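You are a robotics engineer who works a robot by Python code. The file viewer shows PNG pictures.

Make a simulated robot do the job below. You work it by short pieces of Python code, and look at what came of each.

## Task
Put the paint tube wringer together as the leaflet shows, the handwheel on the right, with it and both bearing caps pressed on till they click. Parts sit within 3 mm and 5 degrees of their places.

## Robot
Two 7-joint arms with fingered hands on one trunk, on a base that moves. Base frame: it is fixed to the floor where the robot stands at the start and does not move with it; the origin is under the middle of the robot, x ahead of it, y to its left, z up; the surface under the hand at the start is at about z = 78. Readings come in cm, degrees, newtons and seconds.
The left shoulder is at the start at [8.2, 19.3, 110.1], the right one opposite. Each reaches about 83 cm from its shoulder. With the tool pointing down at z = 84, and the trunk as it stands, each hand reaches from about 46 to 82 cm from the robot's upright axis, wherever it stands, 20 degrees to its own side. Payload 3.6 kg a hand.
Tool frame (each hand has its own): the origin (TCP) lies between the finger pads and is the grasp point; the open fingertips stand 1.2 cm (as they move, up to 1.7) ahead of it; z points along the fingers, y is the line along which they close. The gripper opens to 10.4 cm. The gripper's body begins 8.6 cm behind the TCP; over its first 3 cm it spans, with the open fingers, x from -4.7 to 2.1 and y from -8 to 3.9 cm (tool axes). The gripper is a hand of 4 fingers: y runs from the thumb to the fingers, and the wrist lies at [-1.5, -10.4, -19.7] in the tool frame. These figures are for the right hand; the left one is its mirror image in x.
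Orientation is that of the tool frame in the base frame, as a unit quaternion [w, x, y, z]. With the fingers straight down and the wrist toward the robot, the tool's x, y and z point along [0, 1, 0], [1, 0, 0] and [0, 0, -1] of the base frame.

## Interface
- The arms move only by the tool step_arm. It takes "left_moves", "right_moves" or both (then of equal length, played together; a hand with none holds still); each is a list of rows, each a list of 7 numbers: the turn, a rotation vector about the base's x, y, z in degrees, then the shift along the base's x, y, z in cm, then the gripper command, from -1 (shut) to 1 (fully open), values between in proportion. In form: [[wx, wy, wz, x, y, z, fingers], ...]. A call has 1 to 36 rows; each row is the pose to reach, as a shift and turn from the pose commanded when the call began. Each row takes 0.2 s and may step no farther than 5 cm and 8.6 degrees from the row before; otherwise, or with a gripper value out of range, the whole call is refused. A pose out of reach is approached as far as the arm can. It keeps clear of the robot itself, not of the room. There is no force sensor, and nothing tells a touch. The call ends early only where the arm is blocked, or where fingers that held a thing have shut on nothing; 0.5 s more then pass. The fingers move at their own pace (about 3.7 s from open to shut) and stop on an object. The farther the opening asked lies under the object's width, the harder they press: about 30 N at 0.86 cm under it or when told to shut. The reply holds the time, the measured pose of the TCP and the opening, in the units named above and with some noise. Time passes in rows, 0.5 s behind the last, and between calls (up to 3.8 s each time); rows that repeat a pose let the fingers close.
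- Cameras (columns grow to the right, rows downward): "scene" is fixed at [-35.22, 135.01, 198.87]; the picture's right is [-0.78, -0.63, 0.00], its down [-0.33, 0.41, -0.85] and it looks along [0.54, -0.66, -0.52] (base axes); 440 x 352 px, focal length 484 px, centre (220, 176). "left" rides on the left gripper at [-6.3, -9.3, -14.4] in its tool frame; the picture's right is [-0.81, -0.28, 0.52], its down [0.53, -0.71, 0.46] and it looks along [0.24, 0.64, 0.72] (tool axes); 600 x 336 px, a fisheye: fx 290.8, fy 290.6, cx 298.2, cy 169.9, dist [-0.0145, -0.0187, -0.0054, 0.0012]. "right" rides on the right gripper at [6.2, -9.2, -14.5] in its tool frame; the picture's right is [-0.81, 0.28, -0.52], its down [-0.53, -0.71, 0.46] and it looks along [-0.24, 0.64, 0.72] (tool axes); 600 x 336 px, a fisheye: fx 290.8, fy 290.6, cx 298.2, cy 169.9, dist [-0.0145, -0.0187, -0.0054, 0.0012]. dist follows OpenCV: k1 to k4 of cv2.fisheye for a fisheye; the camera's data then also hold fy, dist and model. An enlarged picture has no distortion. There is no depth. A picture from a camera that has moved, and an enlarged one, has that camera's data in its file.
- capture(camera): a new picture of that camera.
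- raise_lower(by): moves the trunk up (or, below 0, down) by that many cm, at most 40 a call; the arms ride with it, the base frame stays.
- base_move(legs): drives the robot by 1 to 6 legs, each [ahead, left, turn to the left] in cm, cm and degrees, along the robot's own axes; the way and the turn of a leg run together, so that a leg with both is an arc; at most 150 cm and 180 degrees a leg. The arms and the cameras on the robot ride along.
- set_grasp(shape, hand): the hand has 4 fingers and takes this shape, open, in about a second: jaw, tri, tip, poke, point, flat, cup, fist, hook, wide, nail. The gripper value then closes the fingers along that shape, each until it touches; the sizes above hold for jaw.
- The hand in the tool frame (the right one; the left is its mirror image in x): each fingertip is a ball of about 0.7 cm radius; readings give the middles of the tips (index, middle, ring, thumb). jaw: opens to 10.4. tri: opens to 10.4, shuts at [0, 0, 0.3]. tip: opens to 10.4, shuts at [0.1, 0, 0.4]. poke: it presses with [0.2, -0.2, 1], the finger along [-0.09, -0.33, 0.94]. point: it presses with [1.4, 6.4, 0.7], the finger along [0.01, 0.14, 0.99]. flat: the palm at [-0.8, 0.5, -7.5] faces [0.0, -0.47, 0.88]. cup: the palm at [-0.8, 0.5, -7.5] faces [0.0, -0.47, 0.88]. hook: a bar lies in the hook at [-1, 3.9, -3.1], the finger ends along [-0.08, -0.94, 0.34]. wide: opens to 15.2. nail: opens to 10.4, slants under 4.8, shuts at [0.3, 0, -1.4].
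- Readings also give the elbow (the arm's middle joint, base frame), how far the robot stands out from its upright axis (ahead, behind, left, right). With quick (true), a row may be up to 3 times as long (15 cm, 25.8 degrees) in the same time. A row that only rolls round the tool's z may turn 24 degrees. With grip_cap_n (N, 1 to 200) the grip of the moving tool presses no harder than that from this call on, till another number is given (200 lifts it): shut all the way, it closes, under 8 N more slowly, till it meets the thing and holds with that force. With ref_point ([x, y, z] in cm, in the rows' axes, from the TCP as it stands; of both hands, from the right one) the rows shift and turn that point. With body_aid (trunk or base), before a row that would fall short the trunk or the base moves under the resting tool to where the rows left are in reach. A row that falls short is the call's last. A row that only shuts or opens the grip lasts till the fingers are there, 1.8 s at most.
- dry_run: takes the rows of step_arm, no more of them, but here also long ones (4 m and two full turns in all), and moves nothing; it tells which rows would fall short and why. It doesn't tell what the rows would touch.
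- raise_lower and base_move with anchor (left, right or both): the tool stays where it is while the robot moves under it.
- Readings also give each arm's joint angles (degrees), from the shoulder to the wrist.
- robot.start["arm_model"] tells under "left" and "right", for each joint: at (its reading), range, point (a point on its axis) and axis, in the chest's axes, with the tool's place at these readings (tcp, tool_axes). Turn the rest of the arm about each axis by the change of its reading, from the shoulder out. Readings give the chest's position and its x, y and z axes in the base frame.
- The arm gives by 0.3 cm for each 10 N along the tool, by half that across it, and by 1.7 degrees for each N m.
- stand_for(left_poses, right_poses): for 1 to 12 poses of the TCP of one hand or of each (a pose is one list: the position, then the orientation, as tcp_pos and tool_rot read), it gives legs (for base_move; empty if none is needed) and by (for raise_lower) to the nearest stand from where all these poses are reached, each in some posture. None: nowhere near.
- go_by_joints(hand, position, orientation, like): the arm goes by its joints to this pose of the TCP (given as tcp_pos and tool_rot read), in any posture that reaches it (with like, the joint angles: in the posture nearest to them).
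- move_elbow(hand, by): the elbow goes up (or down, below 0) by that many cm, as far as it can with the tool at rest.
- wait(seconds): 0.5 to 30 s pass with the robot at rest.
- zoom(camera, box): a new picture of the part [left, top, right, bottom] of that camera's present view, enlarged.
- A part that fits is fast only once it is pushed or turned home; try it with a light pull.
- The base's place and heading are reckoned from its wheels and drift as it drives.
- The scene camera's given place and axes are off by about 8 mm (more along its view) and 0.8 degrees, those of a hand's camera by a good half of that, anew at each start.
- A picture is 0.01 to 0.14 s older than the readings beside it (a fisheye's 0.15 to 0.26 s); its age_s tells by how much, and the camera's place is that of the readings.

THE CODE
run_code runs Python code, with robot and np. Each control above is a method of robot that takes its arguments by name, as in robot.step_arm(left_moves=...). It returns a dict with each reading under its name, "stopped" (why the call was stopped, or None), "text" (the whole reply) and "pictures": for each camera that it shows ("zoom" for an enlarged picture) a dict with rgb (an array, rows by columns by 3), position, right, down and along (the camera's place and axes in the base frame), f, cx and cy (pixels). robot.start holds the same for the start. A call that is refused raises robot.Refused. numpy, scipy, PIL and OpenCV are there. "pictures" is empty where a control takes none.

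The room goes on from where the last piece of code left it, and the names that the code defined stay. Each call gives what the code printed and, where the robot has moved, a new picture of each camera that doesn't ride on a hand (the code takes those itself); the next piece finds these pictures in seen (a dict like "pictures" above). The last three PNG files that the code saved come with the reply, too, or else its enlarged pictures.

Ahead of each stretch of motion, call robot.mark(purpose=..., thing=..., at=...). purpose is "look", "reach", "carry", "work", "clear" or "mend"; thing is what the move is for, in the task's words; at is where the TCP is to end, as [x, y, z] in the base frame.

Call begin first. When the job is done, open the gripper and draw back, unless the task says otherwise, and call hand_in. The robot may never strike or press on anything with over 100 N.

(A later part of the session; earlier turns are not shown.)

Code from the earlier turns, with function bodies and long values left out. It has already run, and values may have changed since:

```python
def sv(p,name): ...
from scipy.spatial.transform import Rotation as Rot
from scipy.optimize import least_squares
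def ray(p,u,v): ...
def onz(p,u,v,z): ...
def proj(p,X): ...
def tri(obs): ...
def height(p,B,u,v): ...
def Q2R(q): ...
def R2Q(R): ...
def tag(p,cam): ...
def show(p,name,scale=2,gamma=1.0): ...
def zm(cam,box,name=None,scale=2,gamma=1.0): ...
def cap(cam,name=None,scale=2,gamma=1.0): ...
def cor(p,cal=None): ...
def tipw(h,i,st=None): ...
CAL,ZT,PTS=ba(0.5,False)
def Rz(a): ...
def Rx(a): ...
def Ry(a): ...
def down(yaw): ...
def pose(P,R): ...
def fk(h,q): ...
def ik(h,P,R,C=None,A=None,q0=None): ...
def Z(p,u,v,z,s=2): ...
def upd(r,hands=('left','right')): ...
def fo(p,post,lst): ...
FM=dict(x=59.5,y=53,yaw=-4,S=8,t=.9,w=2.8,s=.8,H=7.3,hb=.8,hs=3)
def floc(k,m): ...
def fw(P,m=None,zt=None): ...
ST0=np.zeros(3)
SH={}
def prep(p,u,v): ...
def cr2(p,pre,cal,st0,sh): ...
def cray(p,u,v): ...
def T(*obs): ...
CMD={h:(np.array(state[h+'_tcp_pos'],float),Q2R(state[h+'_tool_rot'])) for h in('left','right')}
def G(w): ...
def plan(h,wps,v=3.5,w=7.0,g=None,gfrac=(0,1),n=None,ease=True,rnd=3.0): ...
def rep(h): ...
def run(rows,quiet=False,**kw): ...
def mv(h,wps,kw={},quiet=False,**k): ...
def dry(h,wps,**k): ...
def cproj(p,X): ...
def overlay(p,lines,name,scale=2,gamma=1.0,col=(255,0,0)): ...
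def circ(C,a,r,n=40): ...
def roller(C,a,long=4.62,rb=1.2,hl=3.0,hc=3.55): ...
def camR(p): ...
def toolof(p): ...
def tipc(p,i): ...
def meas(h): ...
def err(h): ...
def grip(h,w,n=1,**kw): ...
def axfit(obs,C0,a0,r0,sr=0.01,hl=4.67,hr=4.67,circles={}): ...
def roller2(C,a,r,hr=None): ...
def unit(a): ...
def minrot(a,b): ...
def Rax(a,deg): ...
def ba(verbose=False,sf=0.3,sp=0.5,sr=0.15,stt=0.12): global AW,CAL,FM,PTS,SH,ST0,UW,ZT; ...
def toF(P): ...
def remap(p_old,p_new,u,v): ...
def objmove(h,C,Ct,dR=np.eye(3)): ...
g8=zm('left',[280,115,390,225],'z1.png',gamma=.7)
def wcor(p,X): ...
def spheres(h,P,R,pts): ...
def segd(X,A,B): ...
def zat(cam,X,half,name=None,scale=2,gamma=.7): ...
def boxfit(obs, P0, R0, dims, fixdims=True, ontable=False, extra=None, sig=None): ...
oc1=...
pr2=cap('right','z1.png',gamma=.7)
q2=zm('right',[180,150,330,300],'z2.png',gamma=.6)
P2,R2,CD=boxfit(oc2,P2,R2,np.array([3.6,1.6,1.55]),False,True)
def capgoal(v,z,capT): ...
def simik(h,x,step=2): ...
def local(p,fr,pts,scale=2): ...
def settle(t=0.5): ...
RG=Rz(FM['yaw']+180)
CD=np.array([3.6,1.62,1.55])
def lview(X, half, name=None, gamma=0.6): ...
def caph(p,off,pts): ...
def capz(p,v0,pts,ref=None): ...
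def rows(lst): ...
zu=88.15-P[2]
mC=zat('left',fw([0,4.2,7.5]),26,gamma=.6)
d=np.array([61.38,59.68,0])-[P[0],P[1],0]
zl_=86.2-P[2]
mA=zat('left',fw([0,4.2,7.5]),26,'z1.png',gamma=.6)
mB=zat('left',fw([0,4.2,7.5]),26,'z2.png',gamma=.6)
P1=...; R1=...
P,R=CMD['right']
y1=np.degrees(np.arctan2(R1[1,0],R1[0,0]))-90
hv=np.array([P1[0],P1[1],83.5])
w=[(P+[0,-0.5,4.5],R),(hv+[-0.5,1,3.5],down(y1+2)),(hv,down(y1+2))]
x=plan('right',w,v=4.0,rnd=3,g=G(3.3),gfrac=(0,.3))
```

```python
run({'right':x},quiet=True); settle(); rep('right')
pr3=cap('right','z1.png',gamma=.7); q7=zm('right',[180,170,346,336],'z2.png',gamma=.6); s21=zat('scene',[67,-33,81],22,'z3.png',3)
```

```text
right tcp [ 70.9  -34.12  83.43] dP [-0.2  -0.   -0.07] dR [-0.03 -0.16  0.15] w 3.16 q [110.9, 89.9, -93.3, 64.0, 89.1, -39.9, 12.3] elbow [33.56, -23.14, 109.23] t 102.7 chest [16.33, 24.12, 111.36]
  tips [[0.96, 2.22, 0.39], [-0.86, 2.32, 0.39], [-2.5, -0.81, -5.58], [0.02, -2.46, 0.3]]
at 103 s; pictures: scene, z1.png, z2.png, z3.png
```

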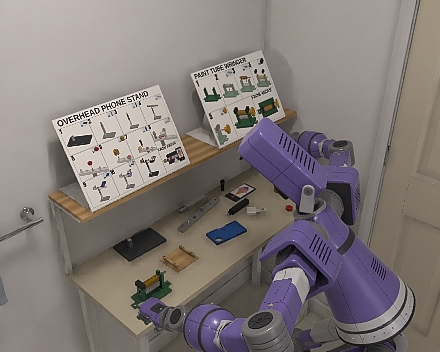

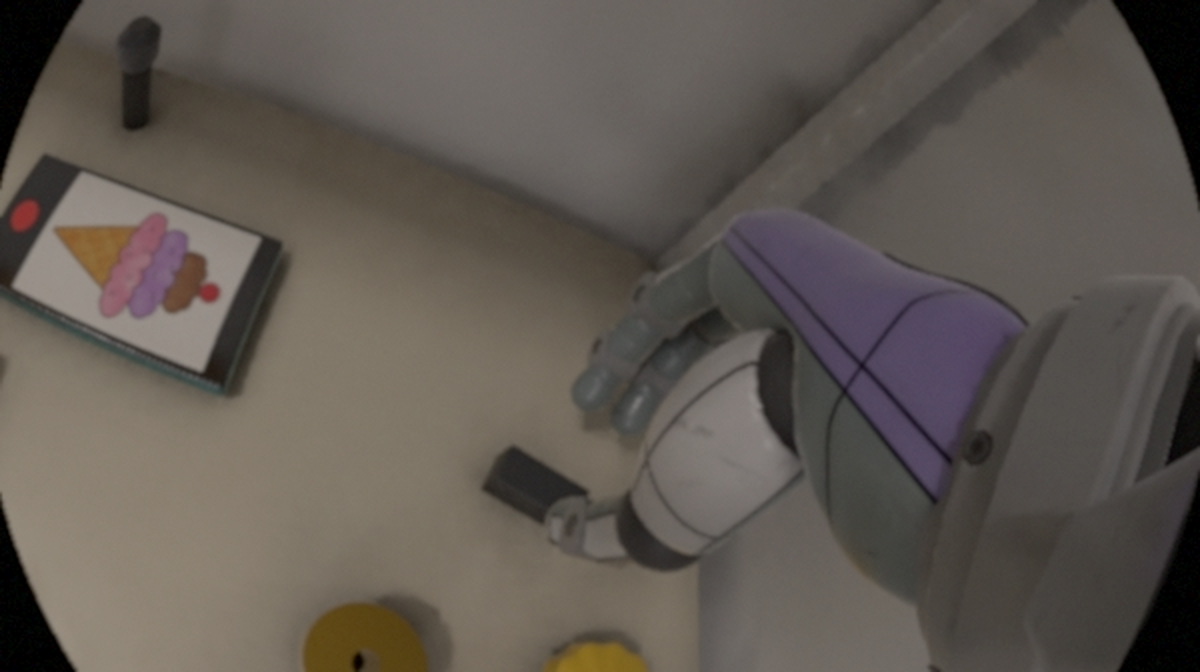

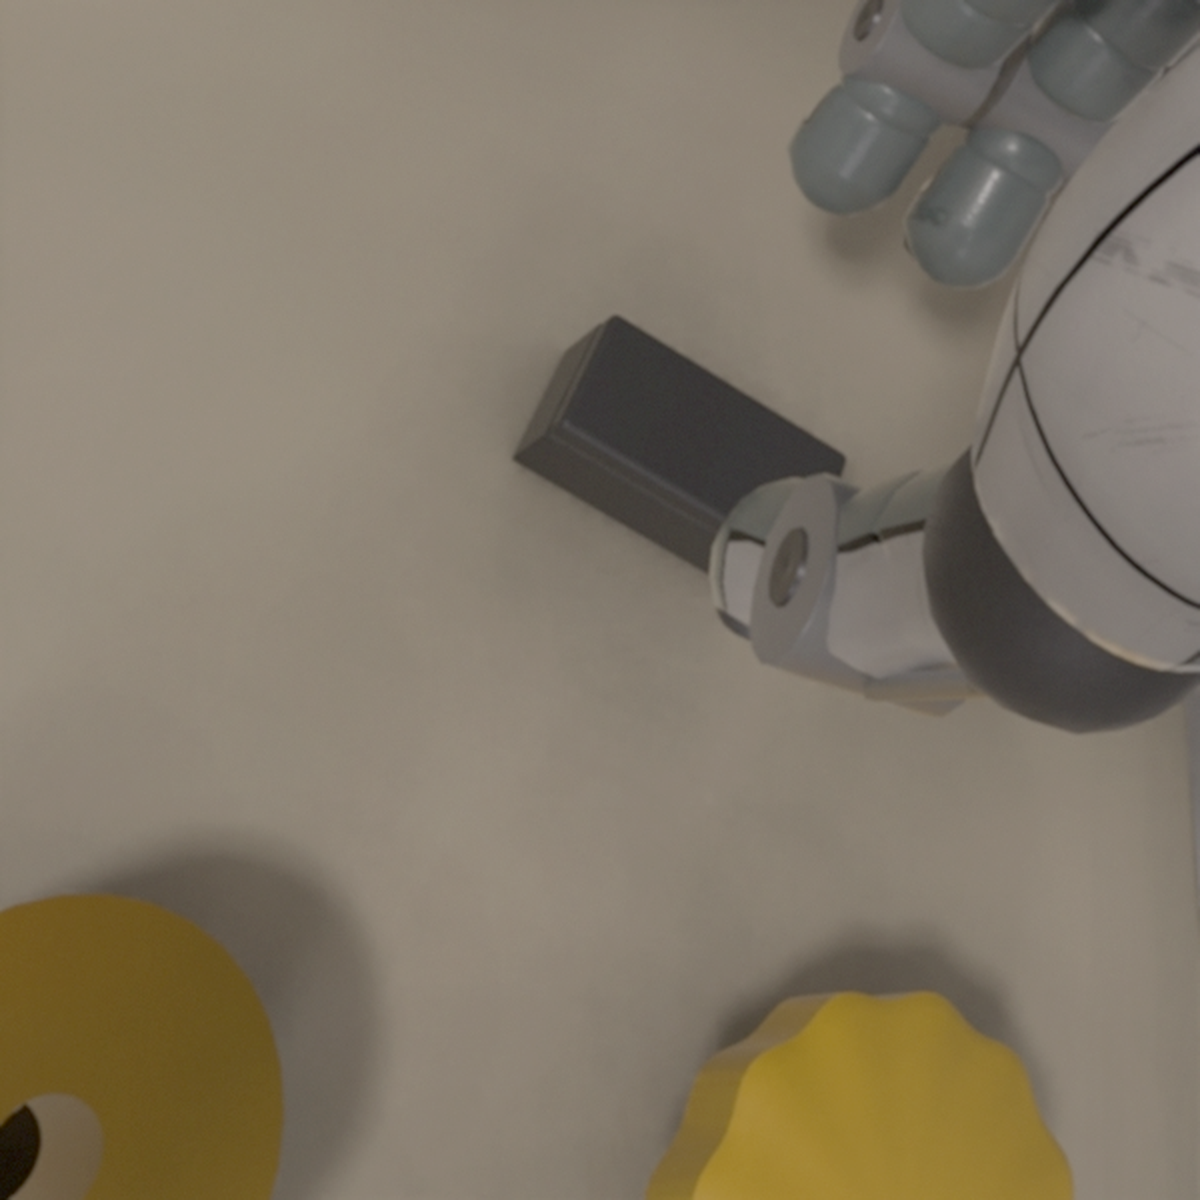

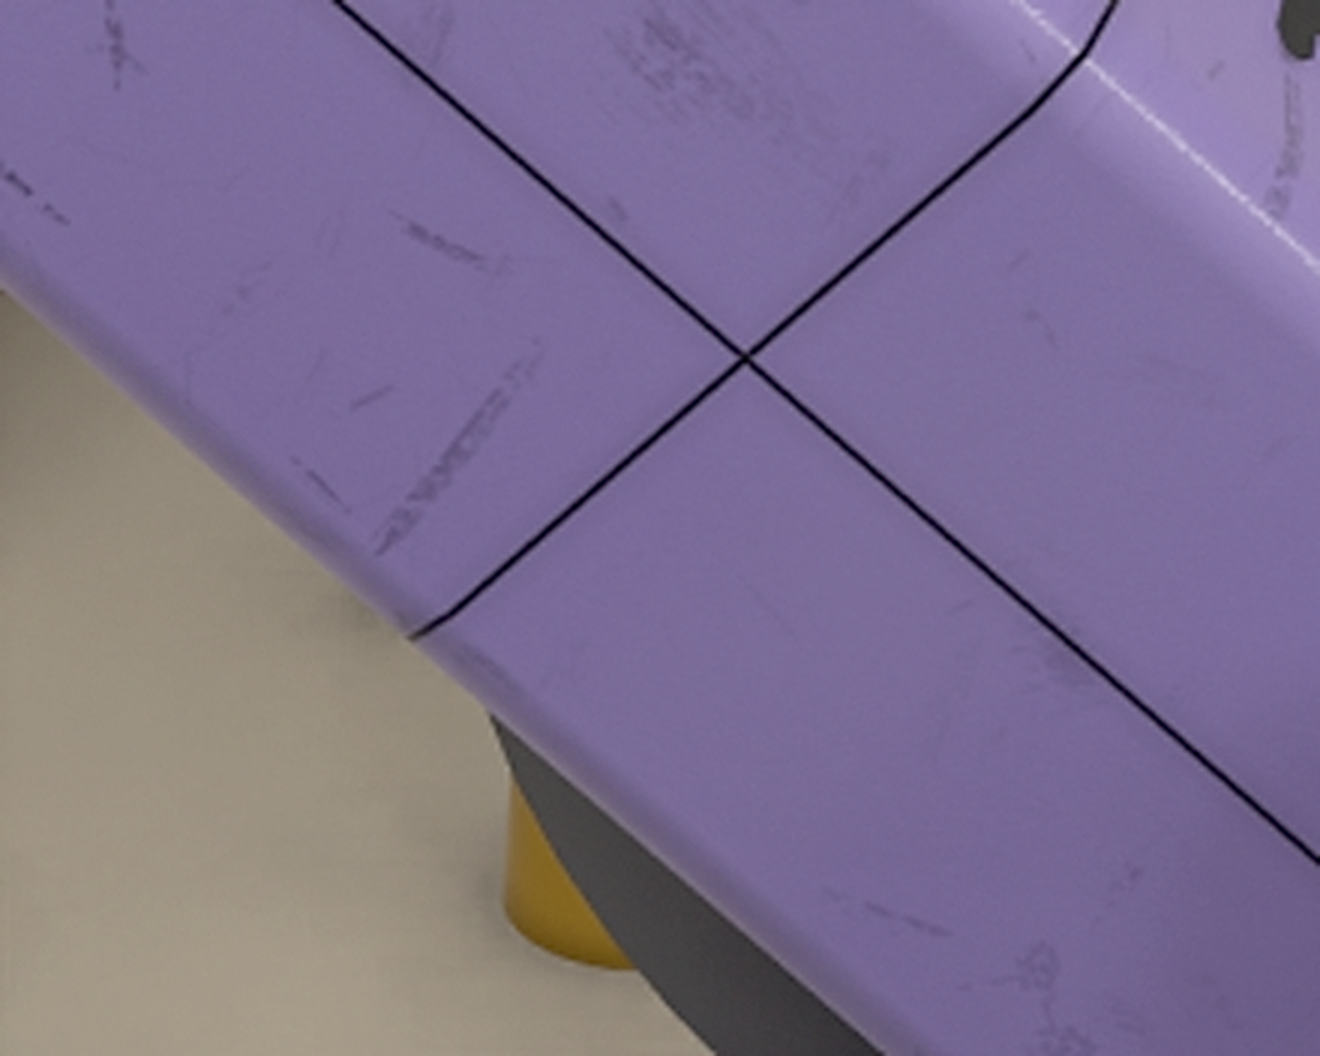

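```python
oc=[(q7,(1,1,0),513,459),(q7,(1,-1,0),567,350),(q7,(1,-1,1),615,314),(q7,(-1,-1,1),848,457),(q7,(None,1,0),706,572)]
P1,R1,_=boxfit(oc,P1,R1,CD,True,True)
P,R=meas('right'); print(P,R.T@(P1-P),Rot.from_matrix(R.T@R1).as_euler('ZYX',degrees=True))
P_,R_=toolof(q2); print('first cap was',R_.T@(P2-P_),Rot.from_matrix(R_.T@R2).as_euler('ZYX',degrees=True))
w1=zm('right',[250,300,346,336],'z1.png',gamma=.7)
```

```text
cost 2.2 P [ 71.11 -33.99  77.97] zyx [68.5  -0.   -0.01] dims [3.6  1.62 1.55] sd [0.02 0.02 0.04] [0.06 0.06 0.24]
[ 70.96 -34.03  83.39] [0.08 0.11 5.42] [   1.73   -0.06 -179.82]
first cap was [ 0.05 -0.05  5.74] [   0.17   -0.39 -179.81]
at 103 s; pictures: z1.png
```

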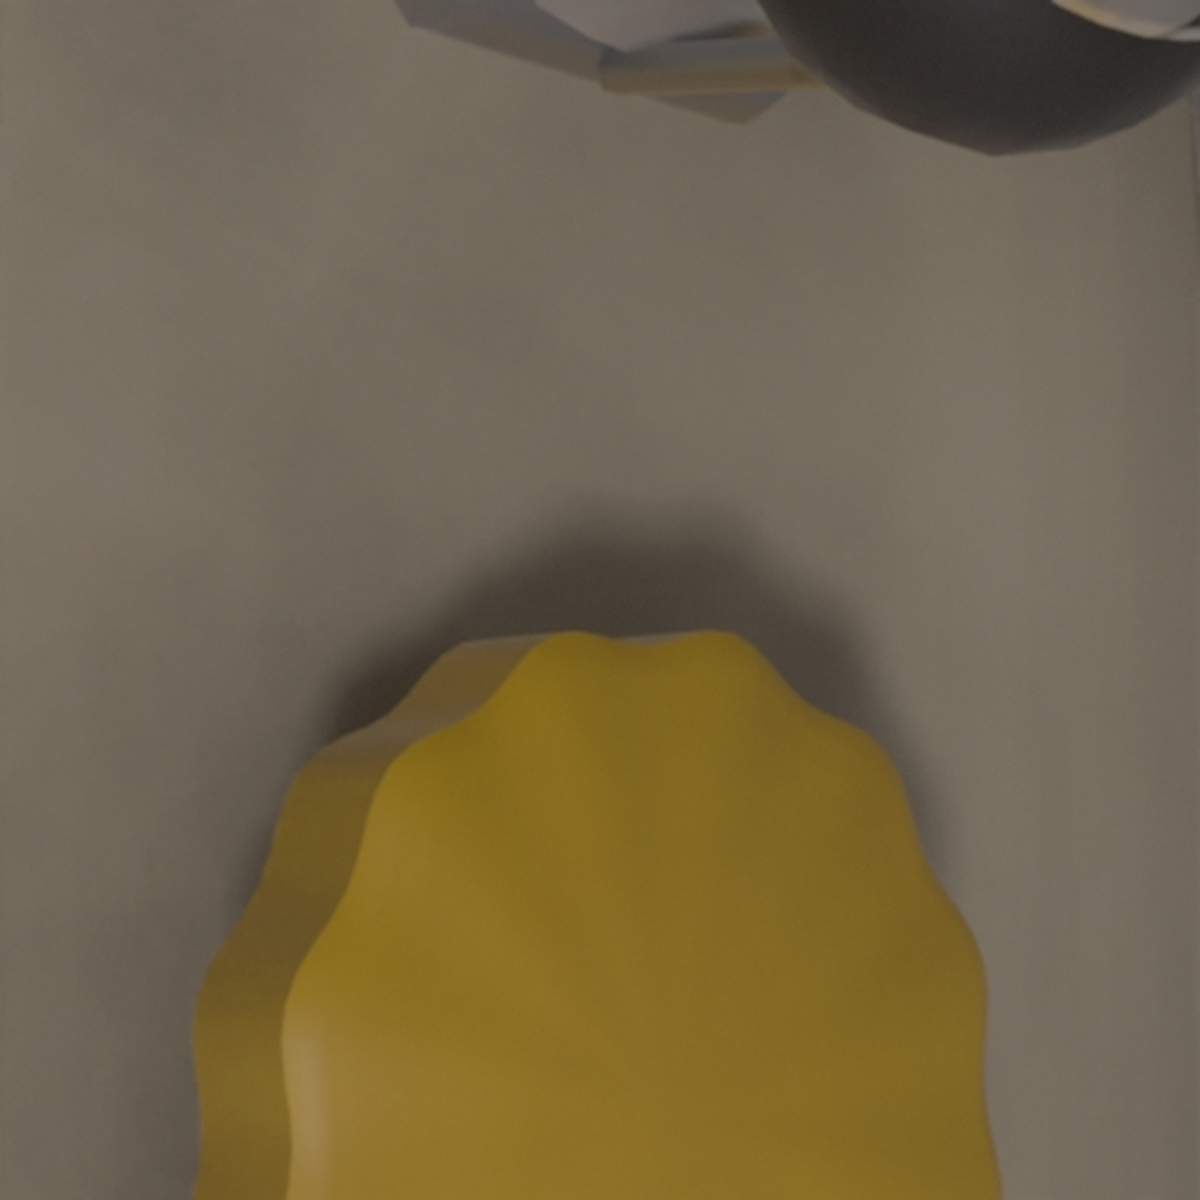

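```python
P,R=CMD['right']
mv('right',[(P+R@[0.04,0.15,4.05],R)],v=1.5,quiet=True)
grip('right',0,2,grip_cap_n=7)
q8=zm('right',[240,170,340,270],'z1.png',gamma=.6)
```

```text
right tcp [ 71.38 -34.16  79.51] dP [ 0.13 -0.03  0.06] dR [-0.03 -0.16  0.15] w 1.17 q [105.5, 86.6, -96.0, 59.8, 94.3, -32.9, 10.6] elbow [34.98, -23.09, 108.41] t 106.0 chest [16.33, 24.12, 111.36]
  tips [[0.9, 1.31, 0.34], [-0.91, 1.31, 0.37], [-2.51, -0.73, -6.11], [0.03, -1.48, 0.21]]
at 106 s; pictures: scene, z1.png
```

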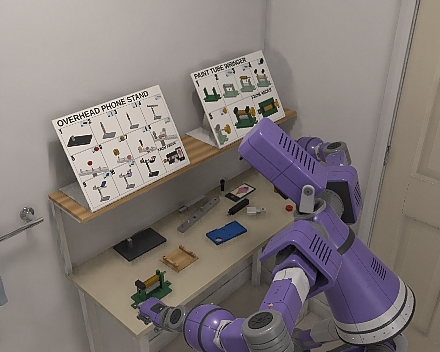

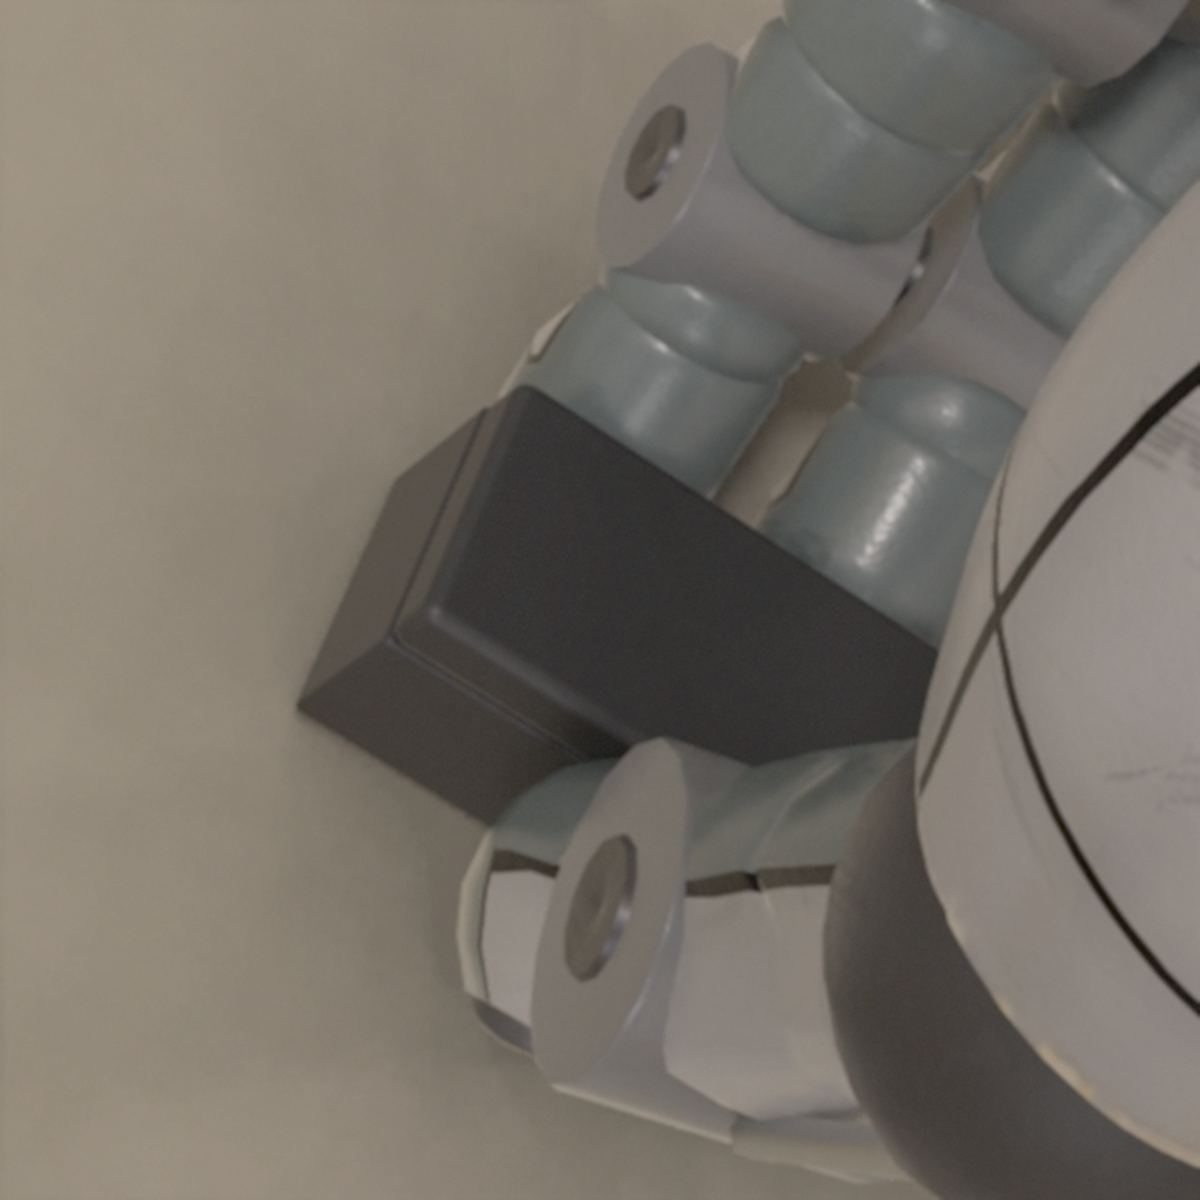

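```python
oc=[(q8,(1,1,0),296,708),(q8,(1,-1,0),395,482),(q8,(1,-1,1),525,381),(q8,(None,-1,1),937,650),(q8,(None,1,0),489,825)]
Pc,Rc,_=boxfit(oc,P1,R1,CD,True,True)
P,R=meas('right'); capT2=(R.T@(Pc-P),R.T@Rc); print(capT2[0],Rot.from_matrix(capT2[1]).as_euler('ZYX',degrees=True))
Pg,Rg=capgoal(-4.2+0.08,8.35,capT2)
P,R=CMD['right']
robot.mark(purpose='carry',thing='second bearing cap',at=(Pg-[0,0,1.5]).round(1).tolist())
w=[(P+[-0.5,0.5,7],R),(Pg+[0,-1,2.5],Rg),(Pg,Rg)]
x=plan('right',w,v=3.8,rnd=4); dry('right',w,v=3.8,rnd=4)
run({'right':x},quiet=True); settle(); rep('right')
q9=zm('right',[215,180,345,310],'z1.png',gamma=.6); m11=zat('left',fw([0,-4.2,8.3]),32,'z2.png',gamma=.6); s22=zat('scene',fw([0,-3.5,8]),18,'z3.png',3,gamma=.6)
```

```text
cost 0.9 P [ 71.19 -34.12  77.97] zyx [68.87 -0.    0.  ] dims [3.6  1.62 1.55] sd [0.02 0.02 0.05] [0.06 0.06 0.35]
[-0.06 -0.08  1.47] [   1.37   -0.07 -179.82]
27 every row is in reach
right fingertips at the last pose, as now bent (base frame): [[59.4, 52.5, 87.4], [61.2, 52.4, 87.3], [62.7, 50.4, 93.9], [60.2, 49.8, 87.4]]
right tcp [59.98 51.06 87.75] dP [-0.21 -0.19 -0.05] dR [ 0.16 -0.07 -0.06] w 1.34 q [117.0, 8.0, -86.6, 73.2, 89.8, -54.0, -9.8] elbow [53.46, 12.7, 107.51] t 112.4 chest [16.34, 24.12, 111.3]
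  tips [[0.9, 1.31, 0.34], [-0.91, 1.31, 0.37], [-2.53, -0.45, -6.61], [-0.13, -1.38, 0.3]]
at 112 s; pictures: scene, z1.png, z2.png, z3.png
```

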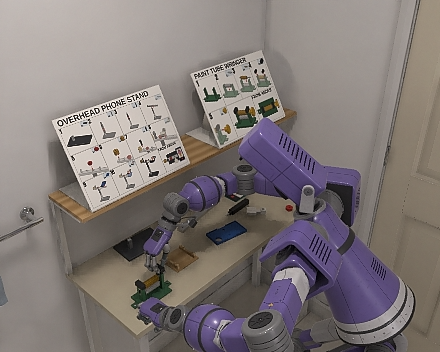

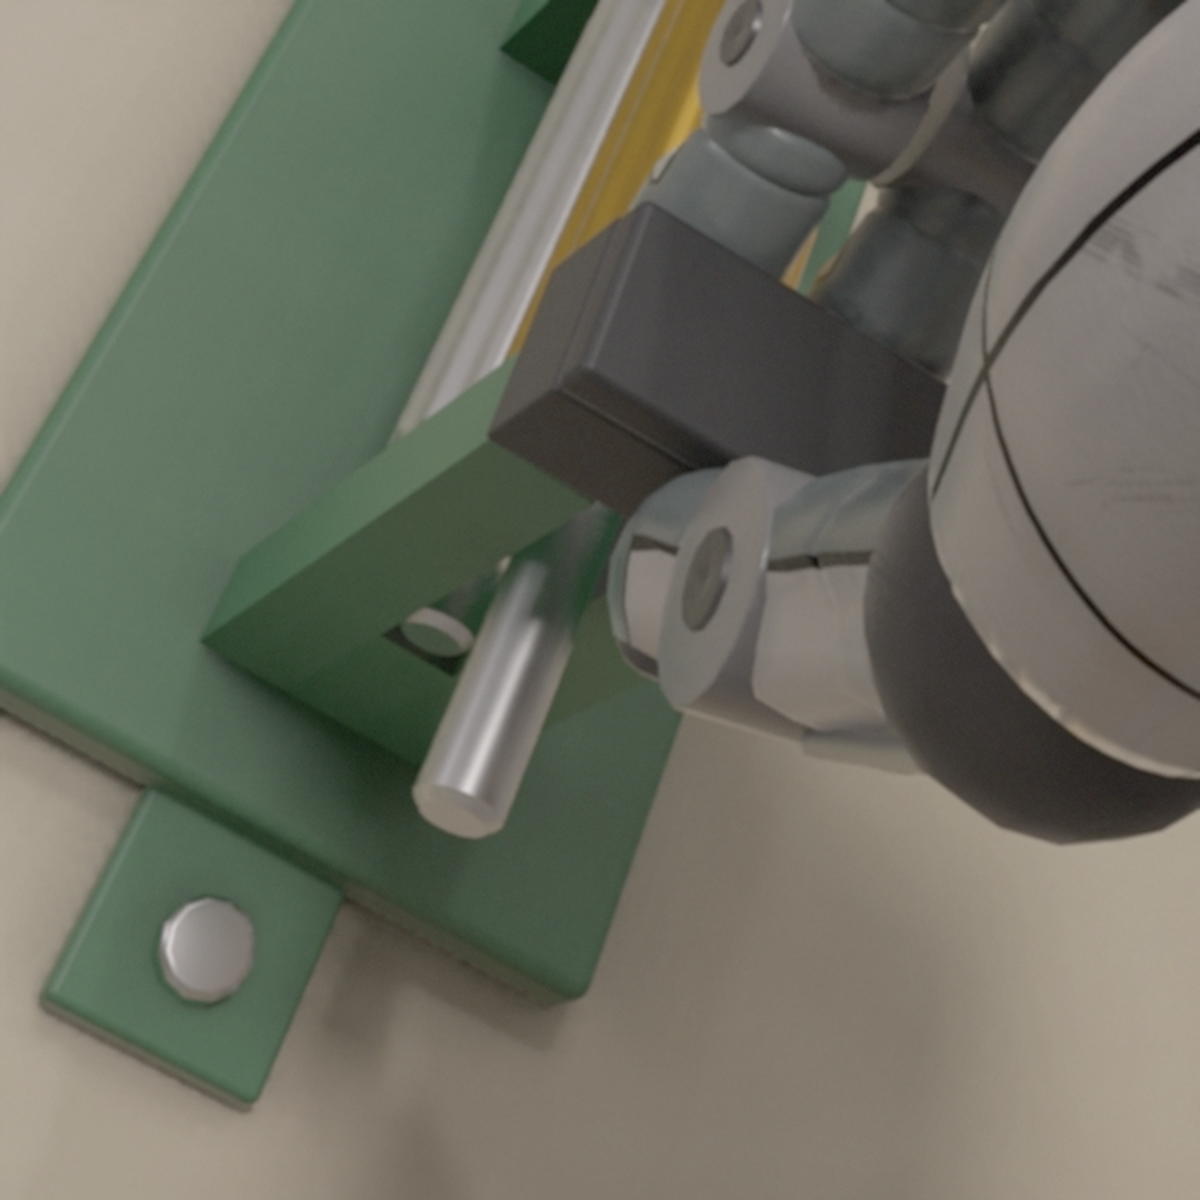

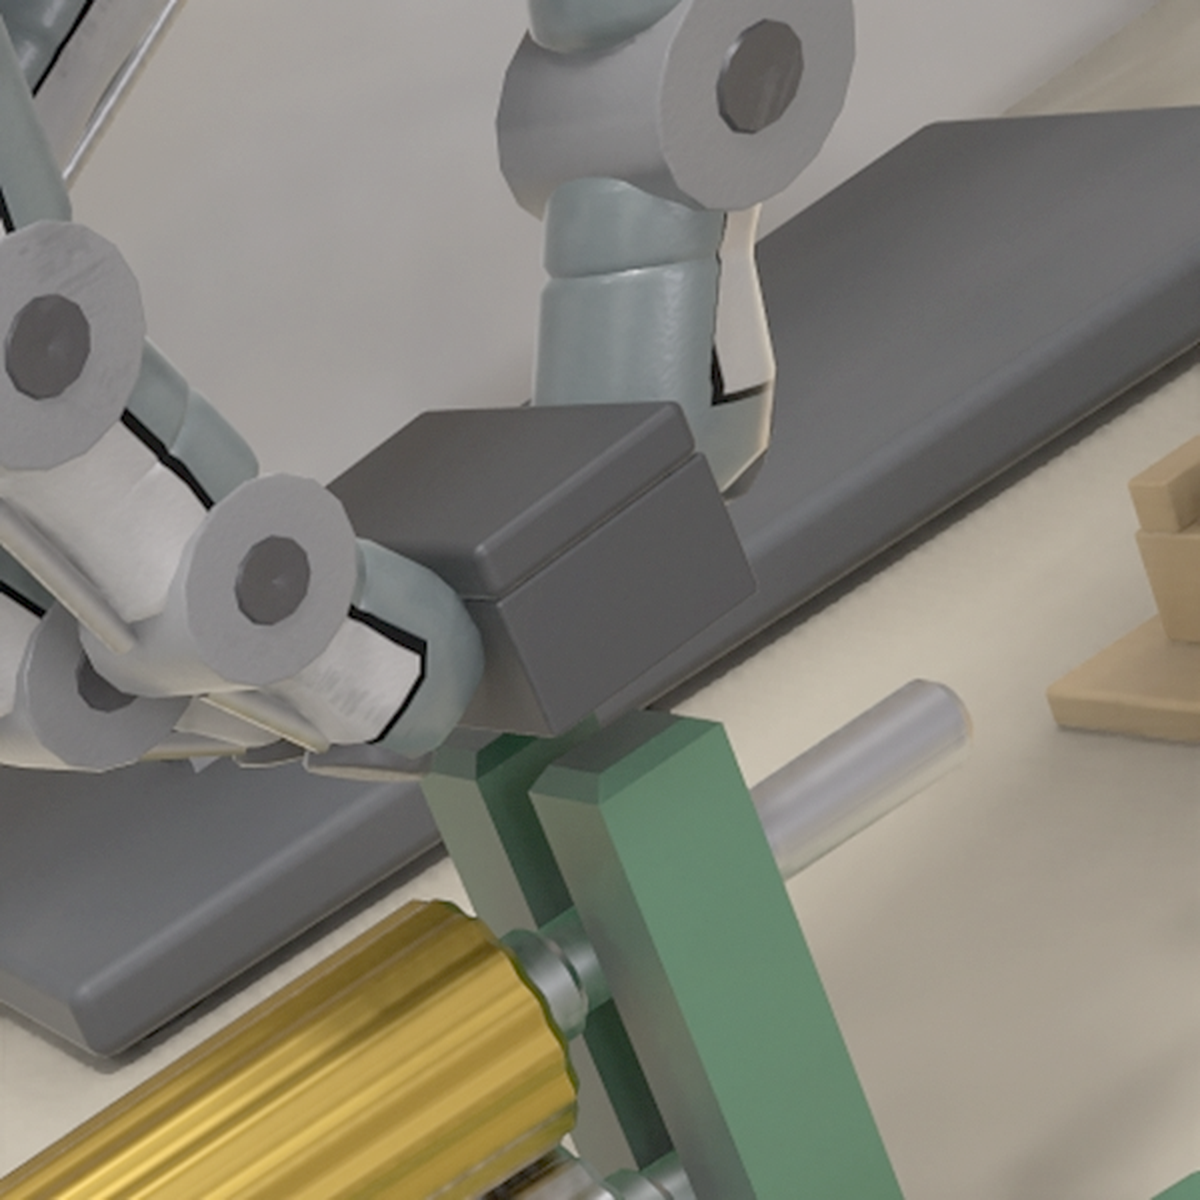

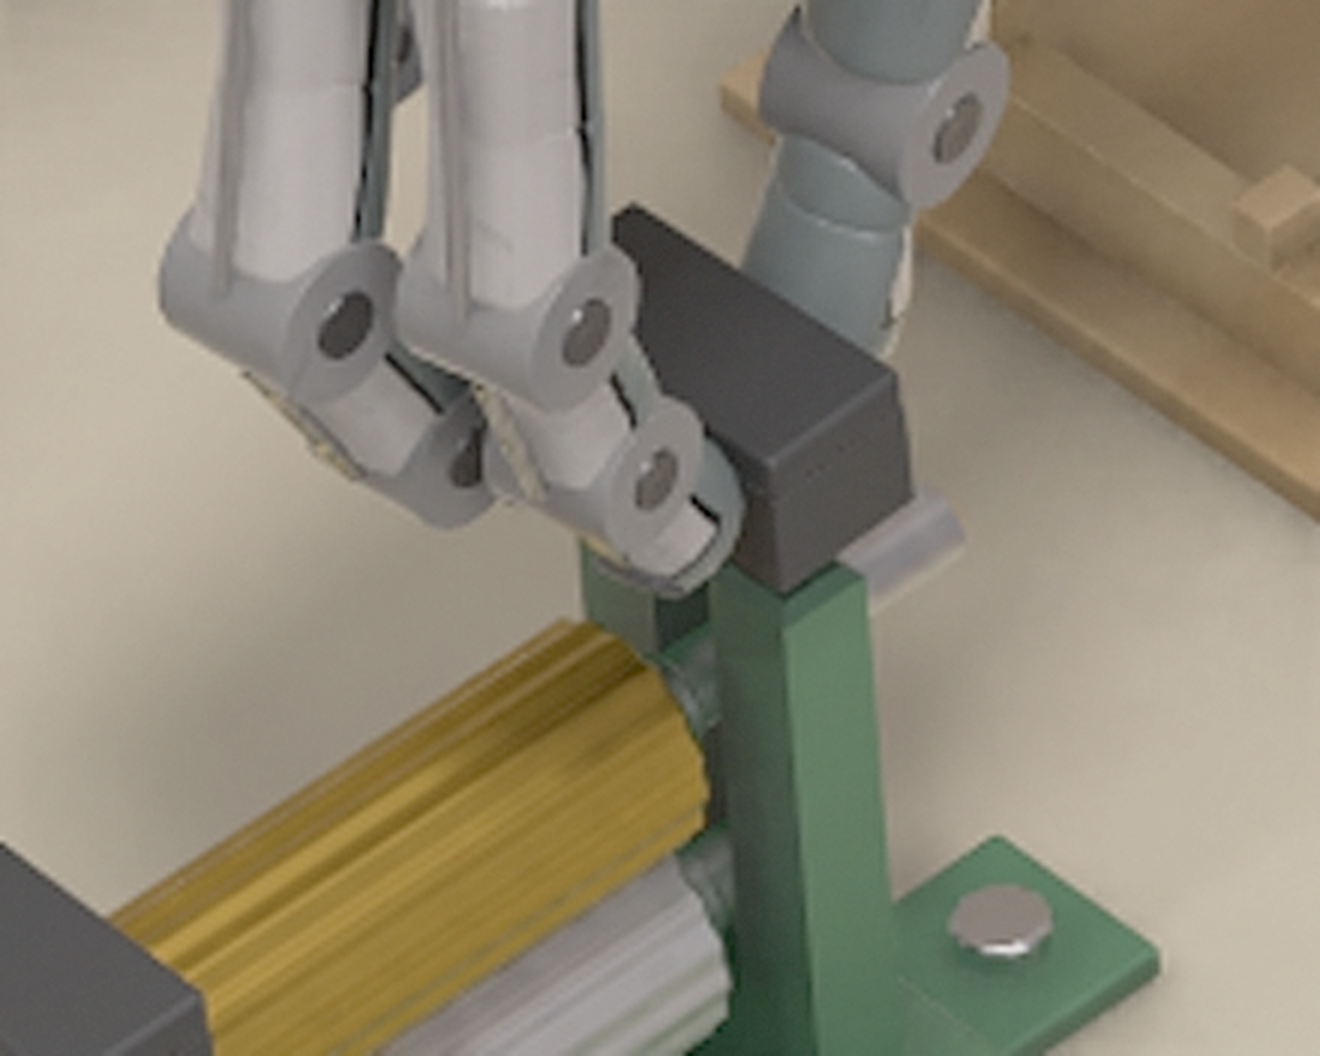

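```python
def shotfit(p,fr,extra=[],sr=0.15,stt=0.15):
    L=[(prep(p,u/2,v/2),fw(floc(k,FM))) for k,u,v in fr]+[(prep(p,u/2,v/2),X) for X,u,v in extra]
    def f(e):
        r=[]
        for pre,X in L:
            o,d=cr2(p,pre,CAL,ST0,{p['shot']:e}); r+=list(np.cross(d,X-o)/0.018)
        return np.r_[r,e[:3]/sr,e[3:]/stt]
    s=least_squares(f,np.zeros(6)); SH[p['shot']]=s.x; print(p['cam'],'shot',s.x,'cost',round(s.cost,1))
shotfit(q9,[((-1,-2,-1,'hb'),201,640),((-1,-2,1,'hb'),239,559),((1,-2,-1,'hb'),500,49),((-1,-1,-1,'hs'),381,634)],[(PTS['screwR'],207,947)])
frl=[((-1,-2,1,'H'),601,808),((-1,-2,-1,'H'),722,724),((-1,-1,1,'H'),528,791),((-1,1,1,'H'),476,781)]
shotfit(m11,frl)
o_l=local(m11,frl,[((1,-1,0),553,738),((1,1,0),757,590),((1,1,1),678,400),((-1,1,1),420,410),((1,-1,1),478,548)])
o_s=local(s22,[((-1,-2,1,'H'),784,630),((-1,-2,-1,'H'),864,578)],[((1,-1,0),782,593),((1,1,0),914,502),((1,1,1),896,371),((-1,1,1),634,201),((1,-1,1),768,462)],3)
o_r=[(q9,(1,1,0),488,435),(q9,(1,-1,0),553,271),(q9,(1,-1,1),648,198),(q9,(None,-1,1),946,385),(q9,(None,1,0),625,515)]
for o in(o_l+o_s,o_l+o_r,o_s+o_r,o_l+o_s+o_r):
    Pc,Rc,D=boxfit(o,fw([0,-4.2,8.4]),RG,CD,True); print('   in frame',toF(Pc),Rot.from_matrix(Rc@RG.T).as_rotvec(degrees=True))
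```

```text
right shot [-0.02 -0.03  0.07  0.03 -0.07  0.18] cost 5.5
left shot [ 0.01  0.04  0.01  0.04  0.02 -0.05] cost 1.2
left offset [-0.31  0.23] spread 1.8
scene offset [ 1.2  -0.32] spread 0.8
cost 8.6 P [60.27 51.06 86.35] zyx [179.01   0.27   1.12] dims [3.6  1.62 1.55] sd [0.03 0.02 0.01] [0.38 0.28 0.26]
   in frame [ 0.04 -4.22  8.37] [-1.13 -0.23  2.38]
cost 10.2 P [60.25 51.05 86.34] zyx [178.67  -0.11   1.44] dims [3.6  1.62 1.55] sd [0.01 0.01 0.01] [0.36 0.25 0.23]
   in frame [ 0.02 -4.23  8.37] [-1.43  0.17  2.04]
cost 3.1 P [60.24 51.04 86.34] zyx [178.25  -0.75   1.57] dims [3.6  1.62 1.55] sd [0.01 0.01 0.02] [0.66 0.42 0.35]
   in frame [ 0.01 -4.25  8.36] [-1.54  0.82  1.63]
cost 13.7 P [60.25 51.05 86.34] zyx [178.62  -0.16   1.39] dims [3.6  1.62 1.55] sd [0.01 0.01 0.01] [0.34 0.23 0.21]
   in frame [ 0.02 -4.24  8.37] [-1.38  0.21  1.99]
at 112 s; pictures: none, as the robot has not moved
```

```python
dR=Rot.from_rotvec([1.1,-0.2,-2.0],degrees=True).as_matrix()
mv('right',[objmove('right',Pc,fw([-0.05,-4.27,7.85]),dR)],v=0.4,quiet=True); settle(); rep('right')
m12=zat('left',fw([0,-4.2,8.3]),32,'z2.png',gamma=.6); s23=zat('scene',fw([0,-3.5,8]),18,'z3.png',3,gamma=.6)
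```

```text
right tcp [60.1  51.12 87.16] dP [-0.01 -0.07 -0.13] dR [-0.01  0.35 -0.12] w 1.3 q [116.3, 8.9, -87.0, 74.7, 87.9, -52.2, -6.7] elbow [53.47, 12.2, 106.93] t 114.0 chest [16.34, 24.12, 111.3]
  tips [[0.9, 1.31, 0.34], [-0.91, 1.31, 0.37], [-2.53, -0.45, -6.61], [-0.02, -1.49, 0.23]]
at 114 s; pictures: scene, z2.png, z3.png
```

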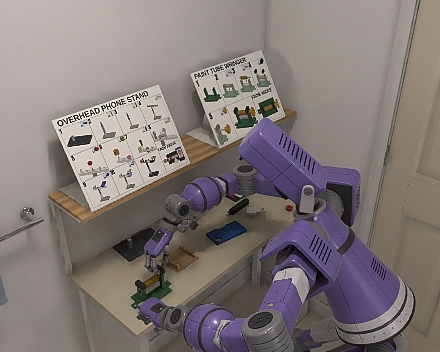

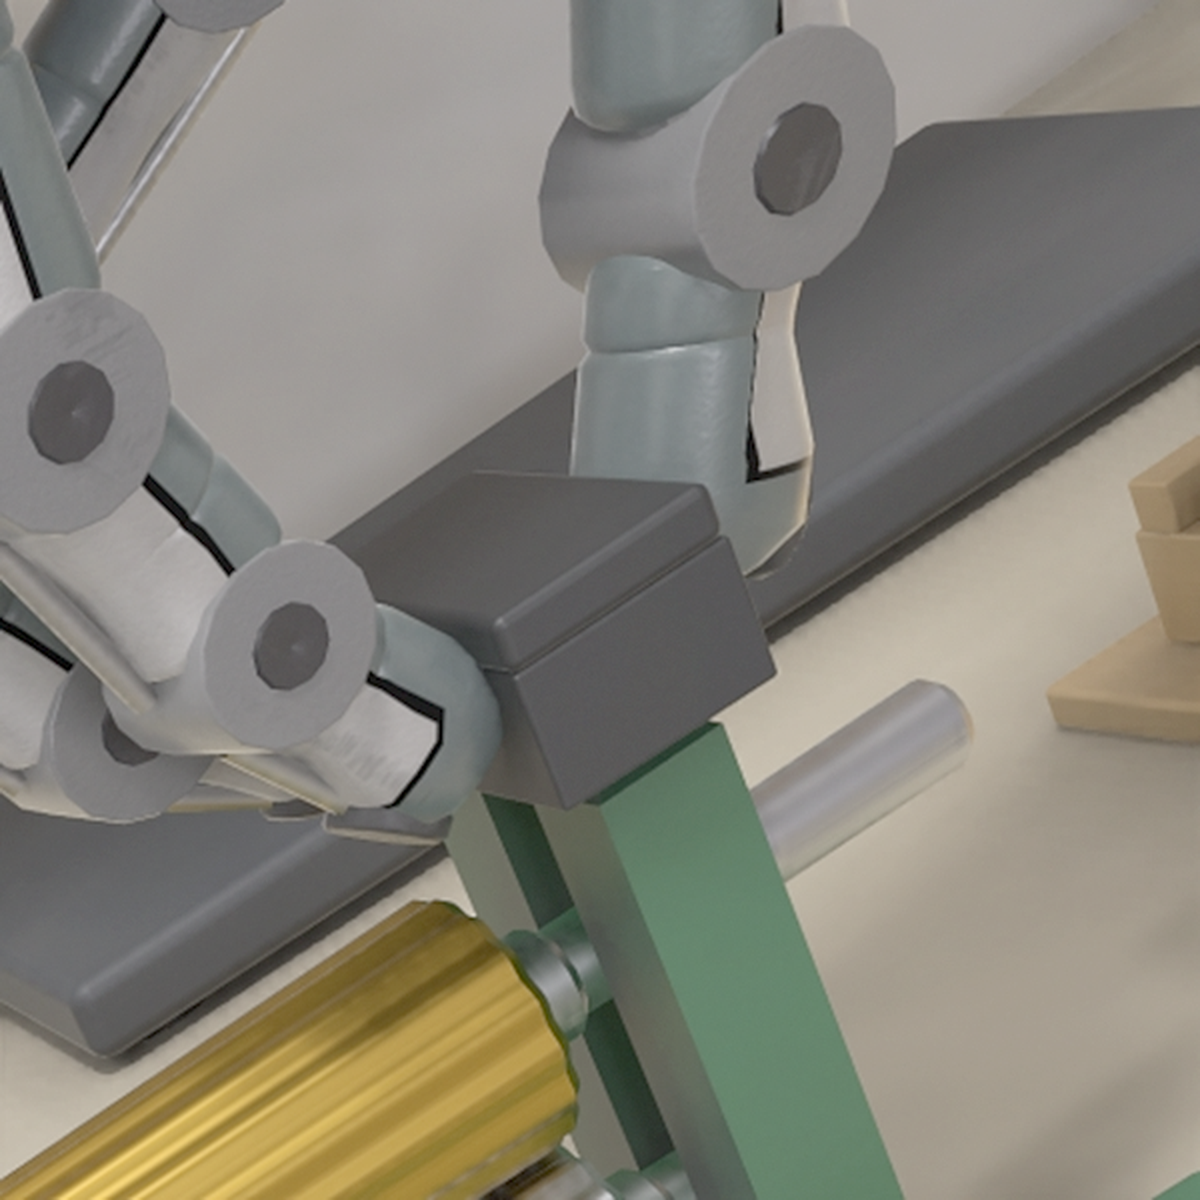

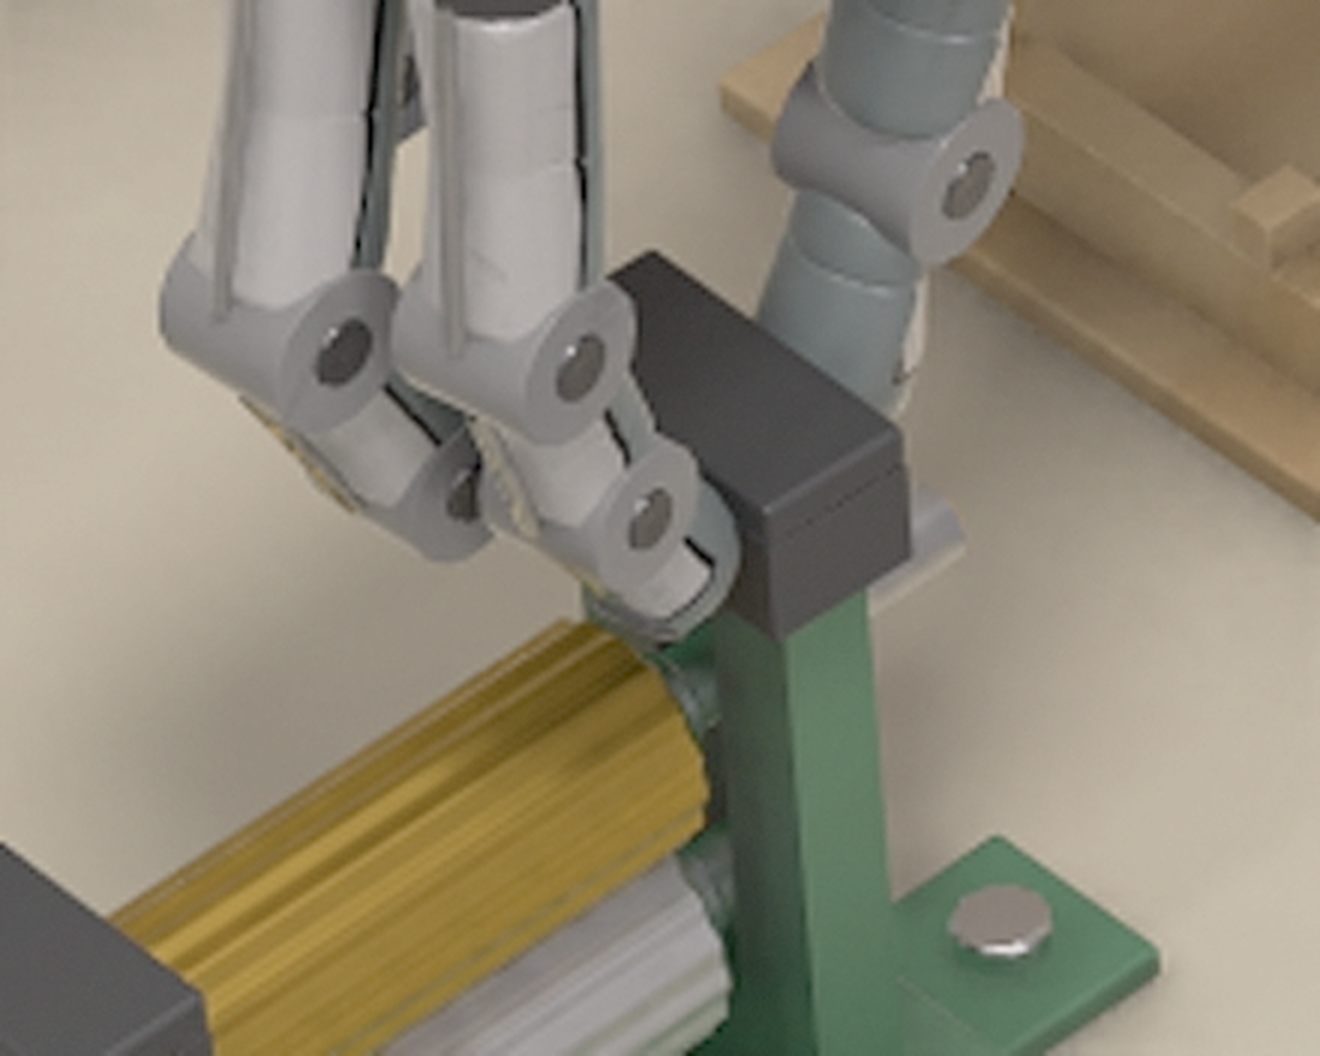

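```python
o_l=[(m11,k,u,v-.5) for k,u,v in[((1,-1,0),566,810),((1,1,0),777,672),((1,1,1),706,484),((-1,1,1),470,472),((1,-1,1),498,620)]]
o_s=[(s23,k,(u+1)/1.5,v/1.5) for k,u,v in[((1,-1,0),776,641),((1,1,0),912,557),((1,1,1),902,428),((-1,1,1),654,247),((1,-1,1),765,512)]]
Pc,Rc,D=boxfit(o_l+o_s,fw([0,-4.2,8]),RG,CD,True); e=toF(Pc); print('   in frame',e,Rot.from_matrix(Rc@RG.T).as_rotvec(degrees=True))
assert abs(e[0])<.17 and abs(e[1]+4.2)<.17
w=[objmove('right',Pc,fw([0.0,-4.2,7.7])),objmove('right',Pc,fw([0.0,-4.2,6.95]))]
mv('right',w,v=0.2,rnd=0.05,w=1.0,ease=False)
m13=zat('left',fw([0,-4.2,8.3]),32,'z2.png',gamma=.6); s24=zat('scene',fw([0,-3.5,8]),18,'z3.png',2,gamma=.6)
```

```text
cost 5.1 P [60.26 51.05 85.74] zyx [175.93  -0.23  -0.88] dims [3.6  1.62 1.55] sd [0.03 0.02 0.01] [0.37 0.28 0.25]
   in frame [ 0.03 -4.23  7.77] [ 0.9   0.18 -0.69]
right tcp [60.21 51.11 86.48] dP [ 0.12 -0.12  0.01] dR [-0.01  0.35 -0.01] w 1.3 q [115.5, 8.5, -87.2, 73.9, 87.6, -51.7, -7.3] elbow [53.1, 12.2, 106.15] t 115.3 chest [16.33, 24.1, 111.3]
  tips [[0.9, 1.31, 0.34], [-0.91, 1.31, 0.37], [-2.53, -0.45, -6.61], [-0.02, -1.49, 0.23]]
at 115 s; pictures: scene, z2.png, z3.png
```

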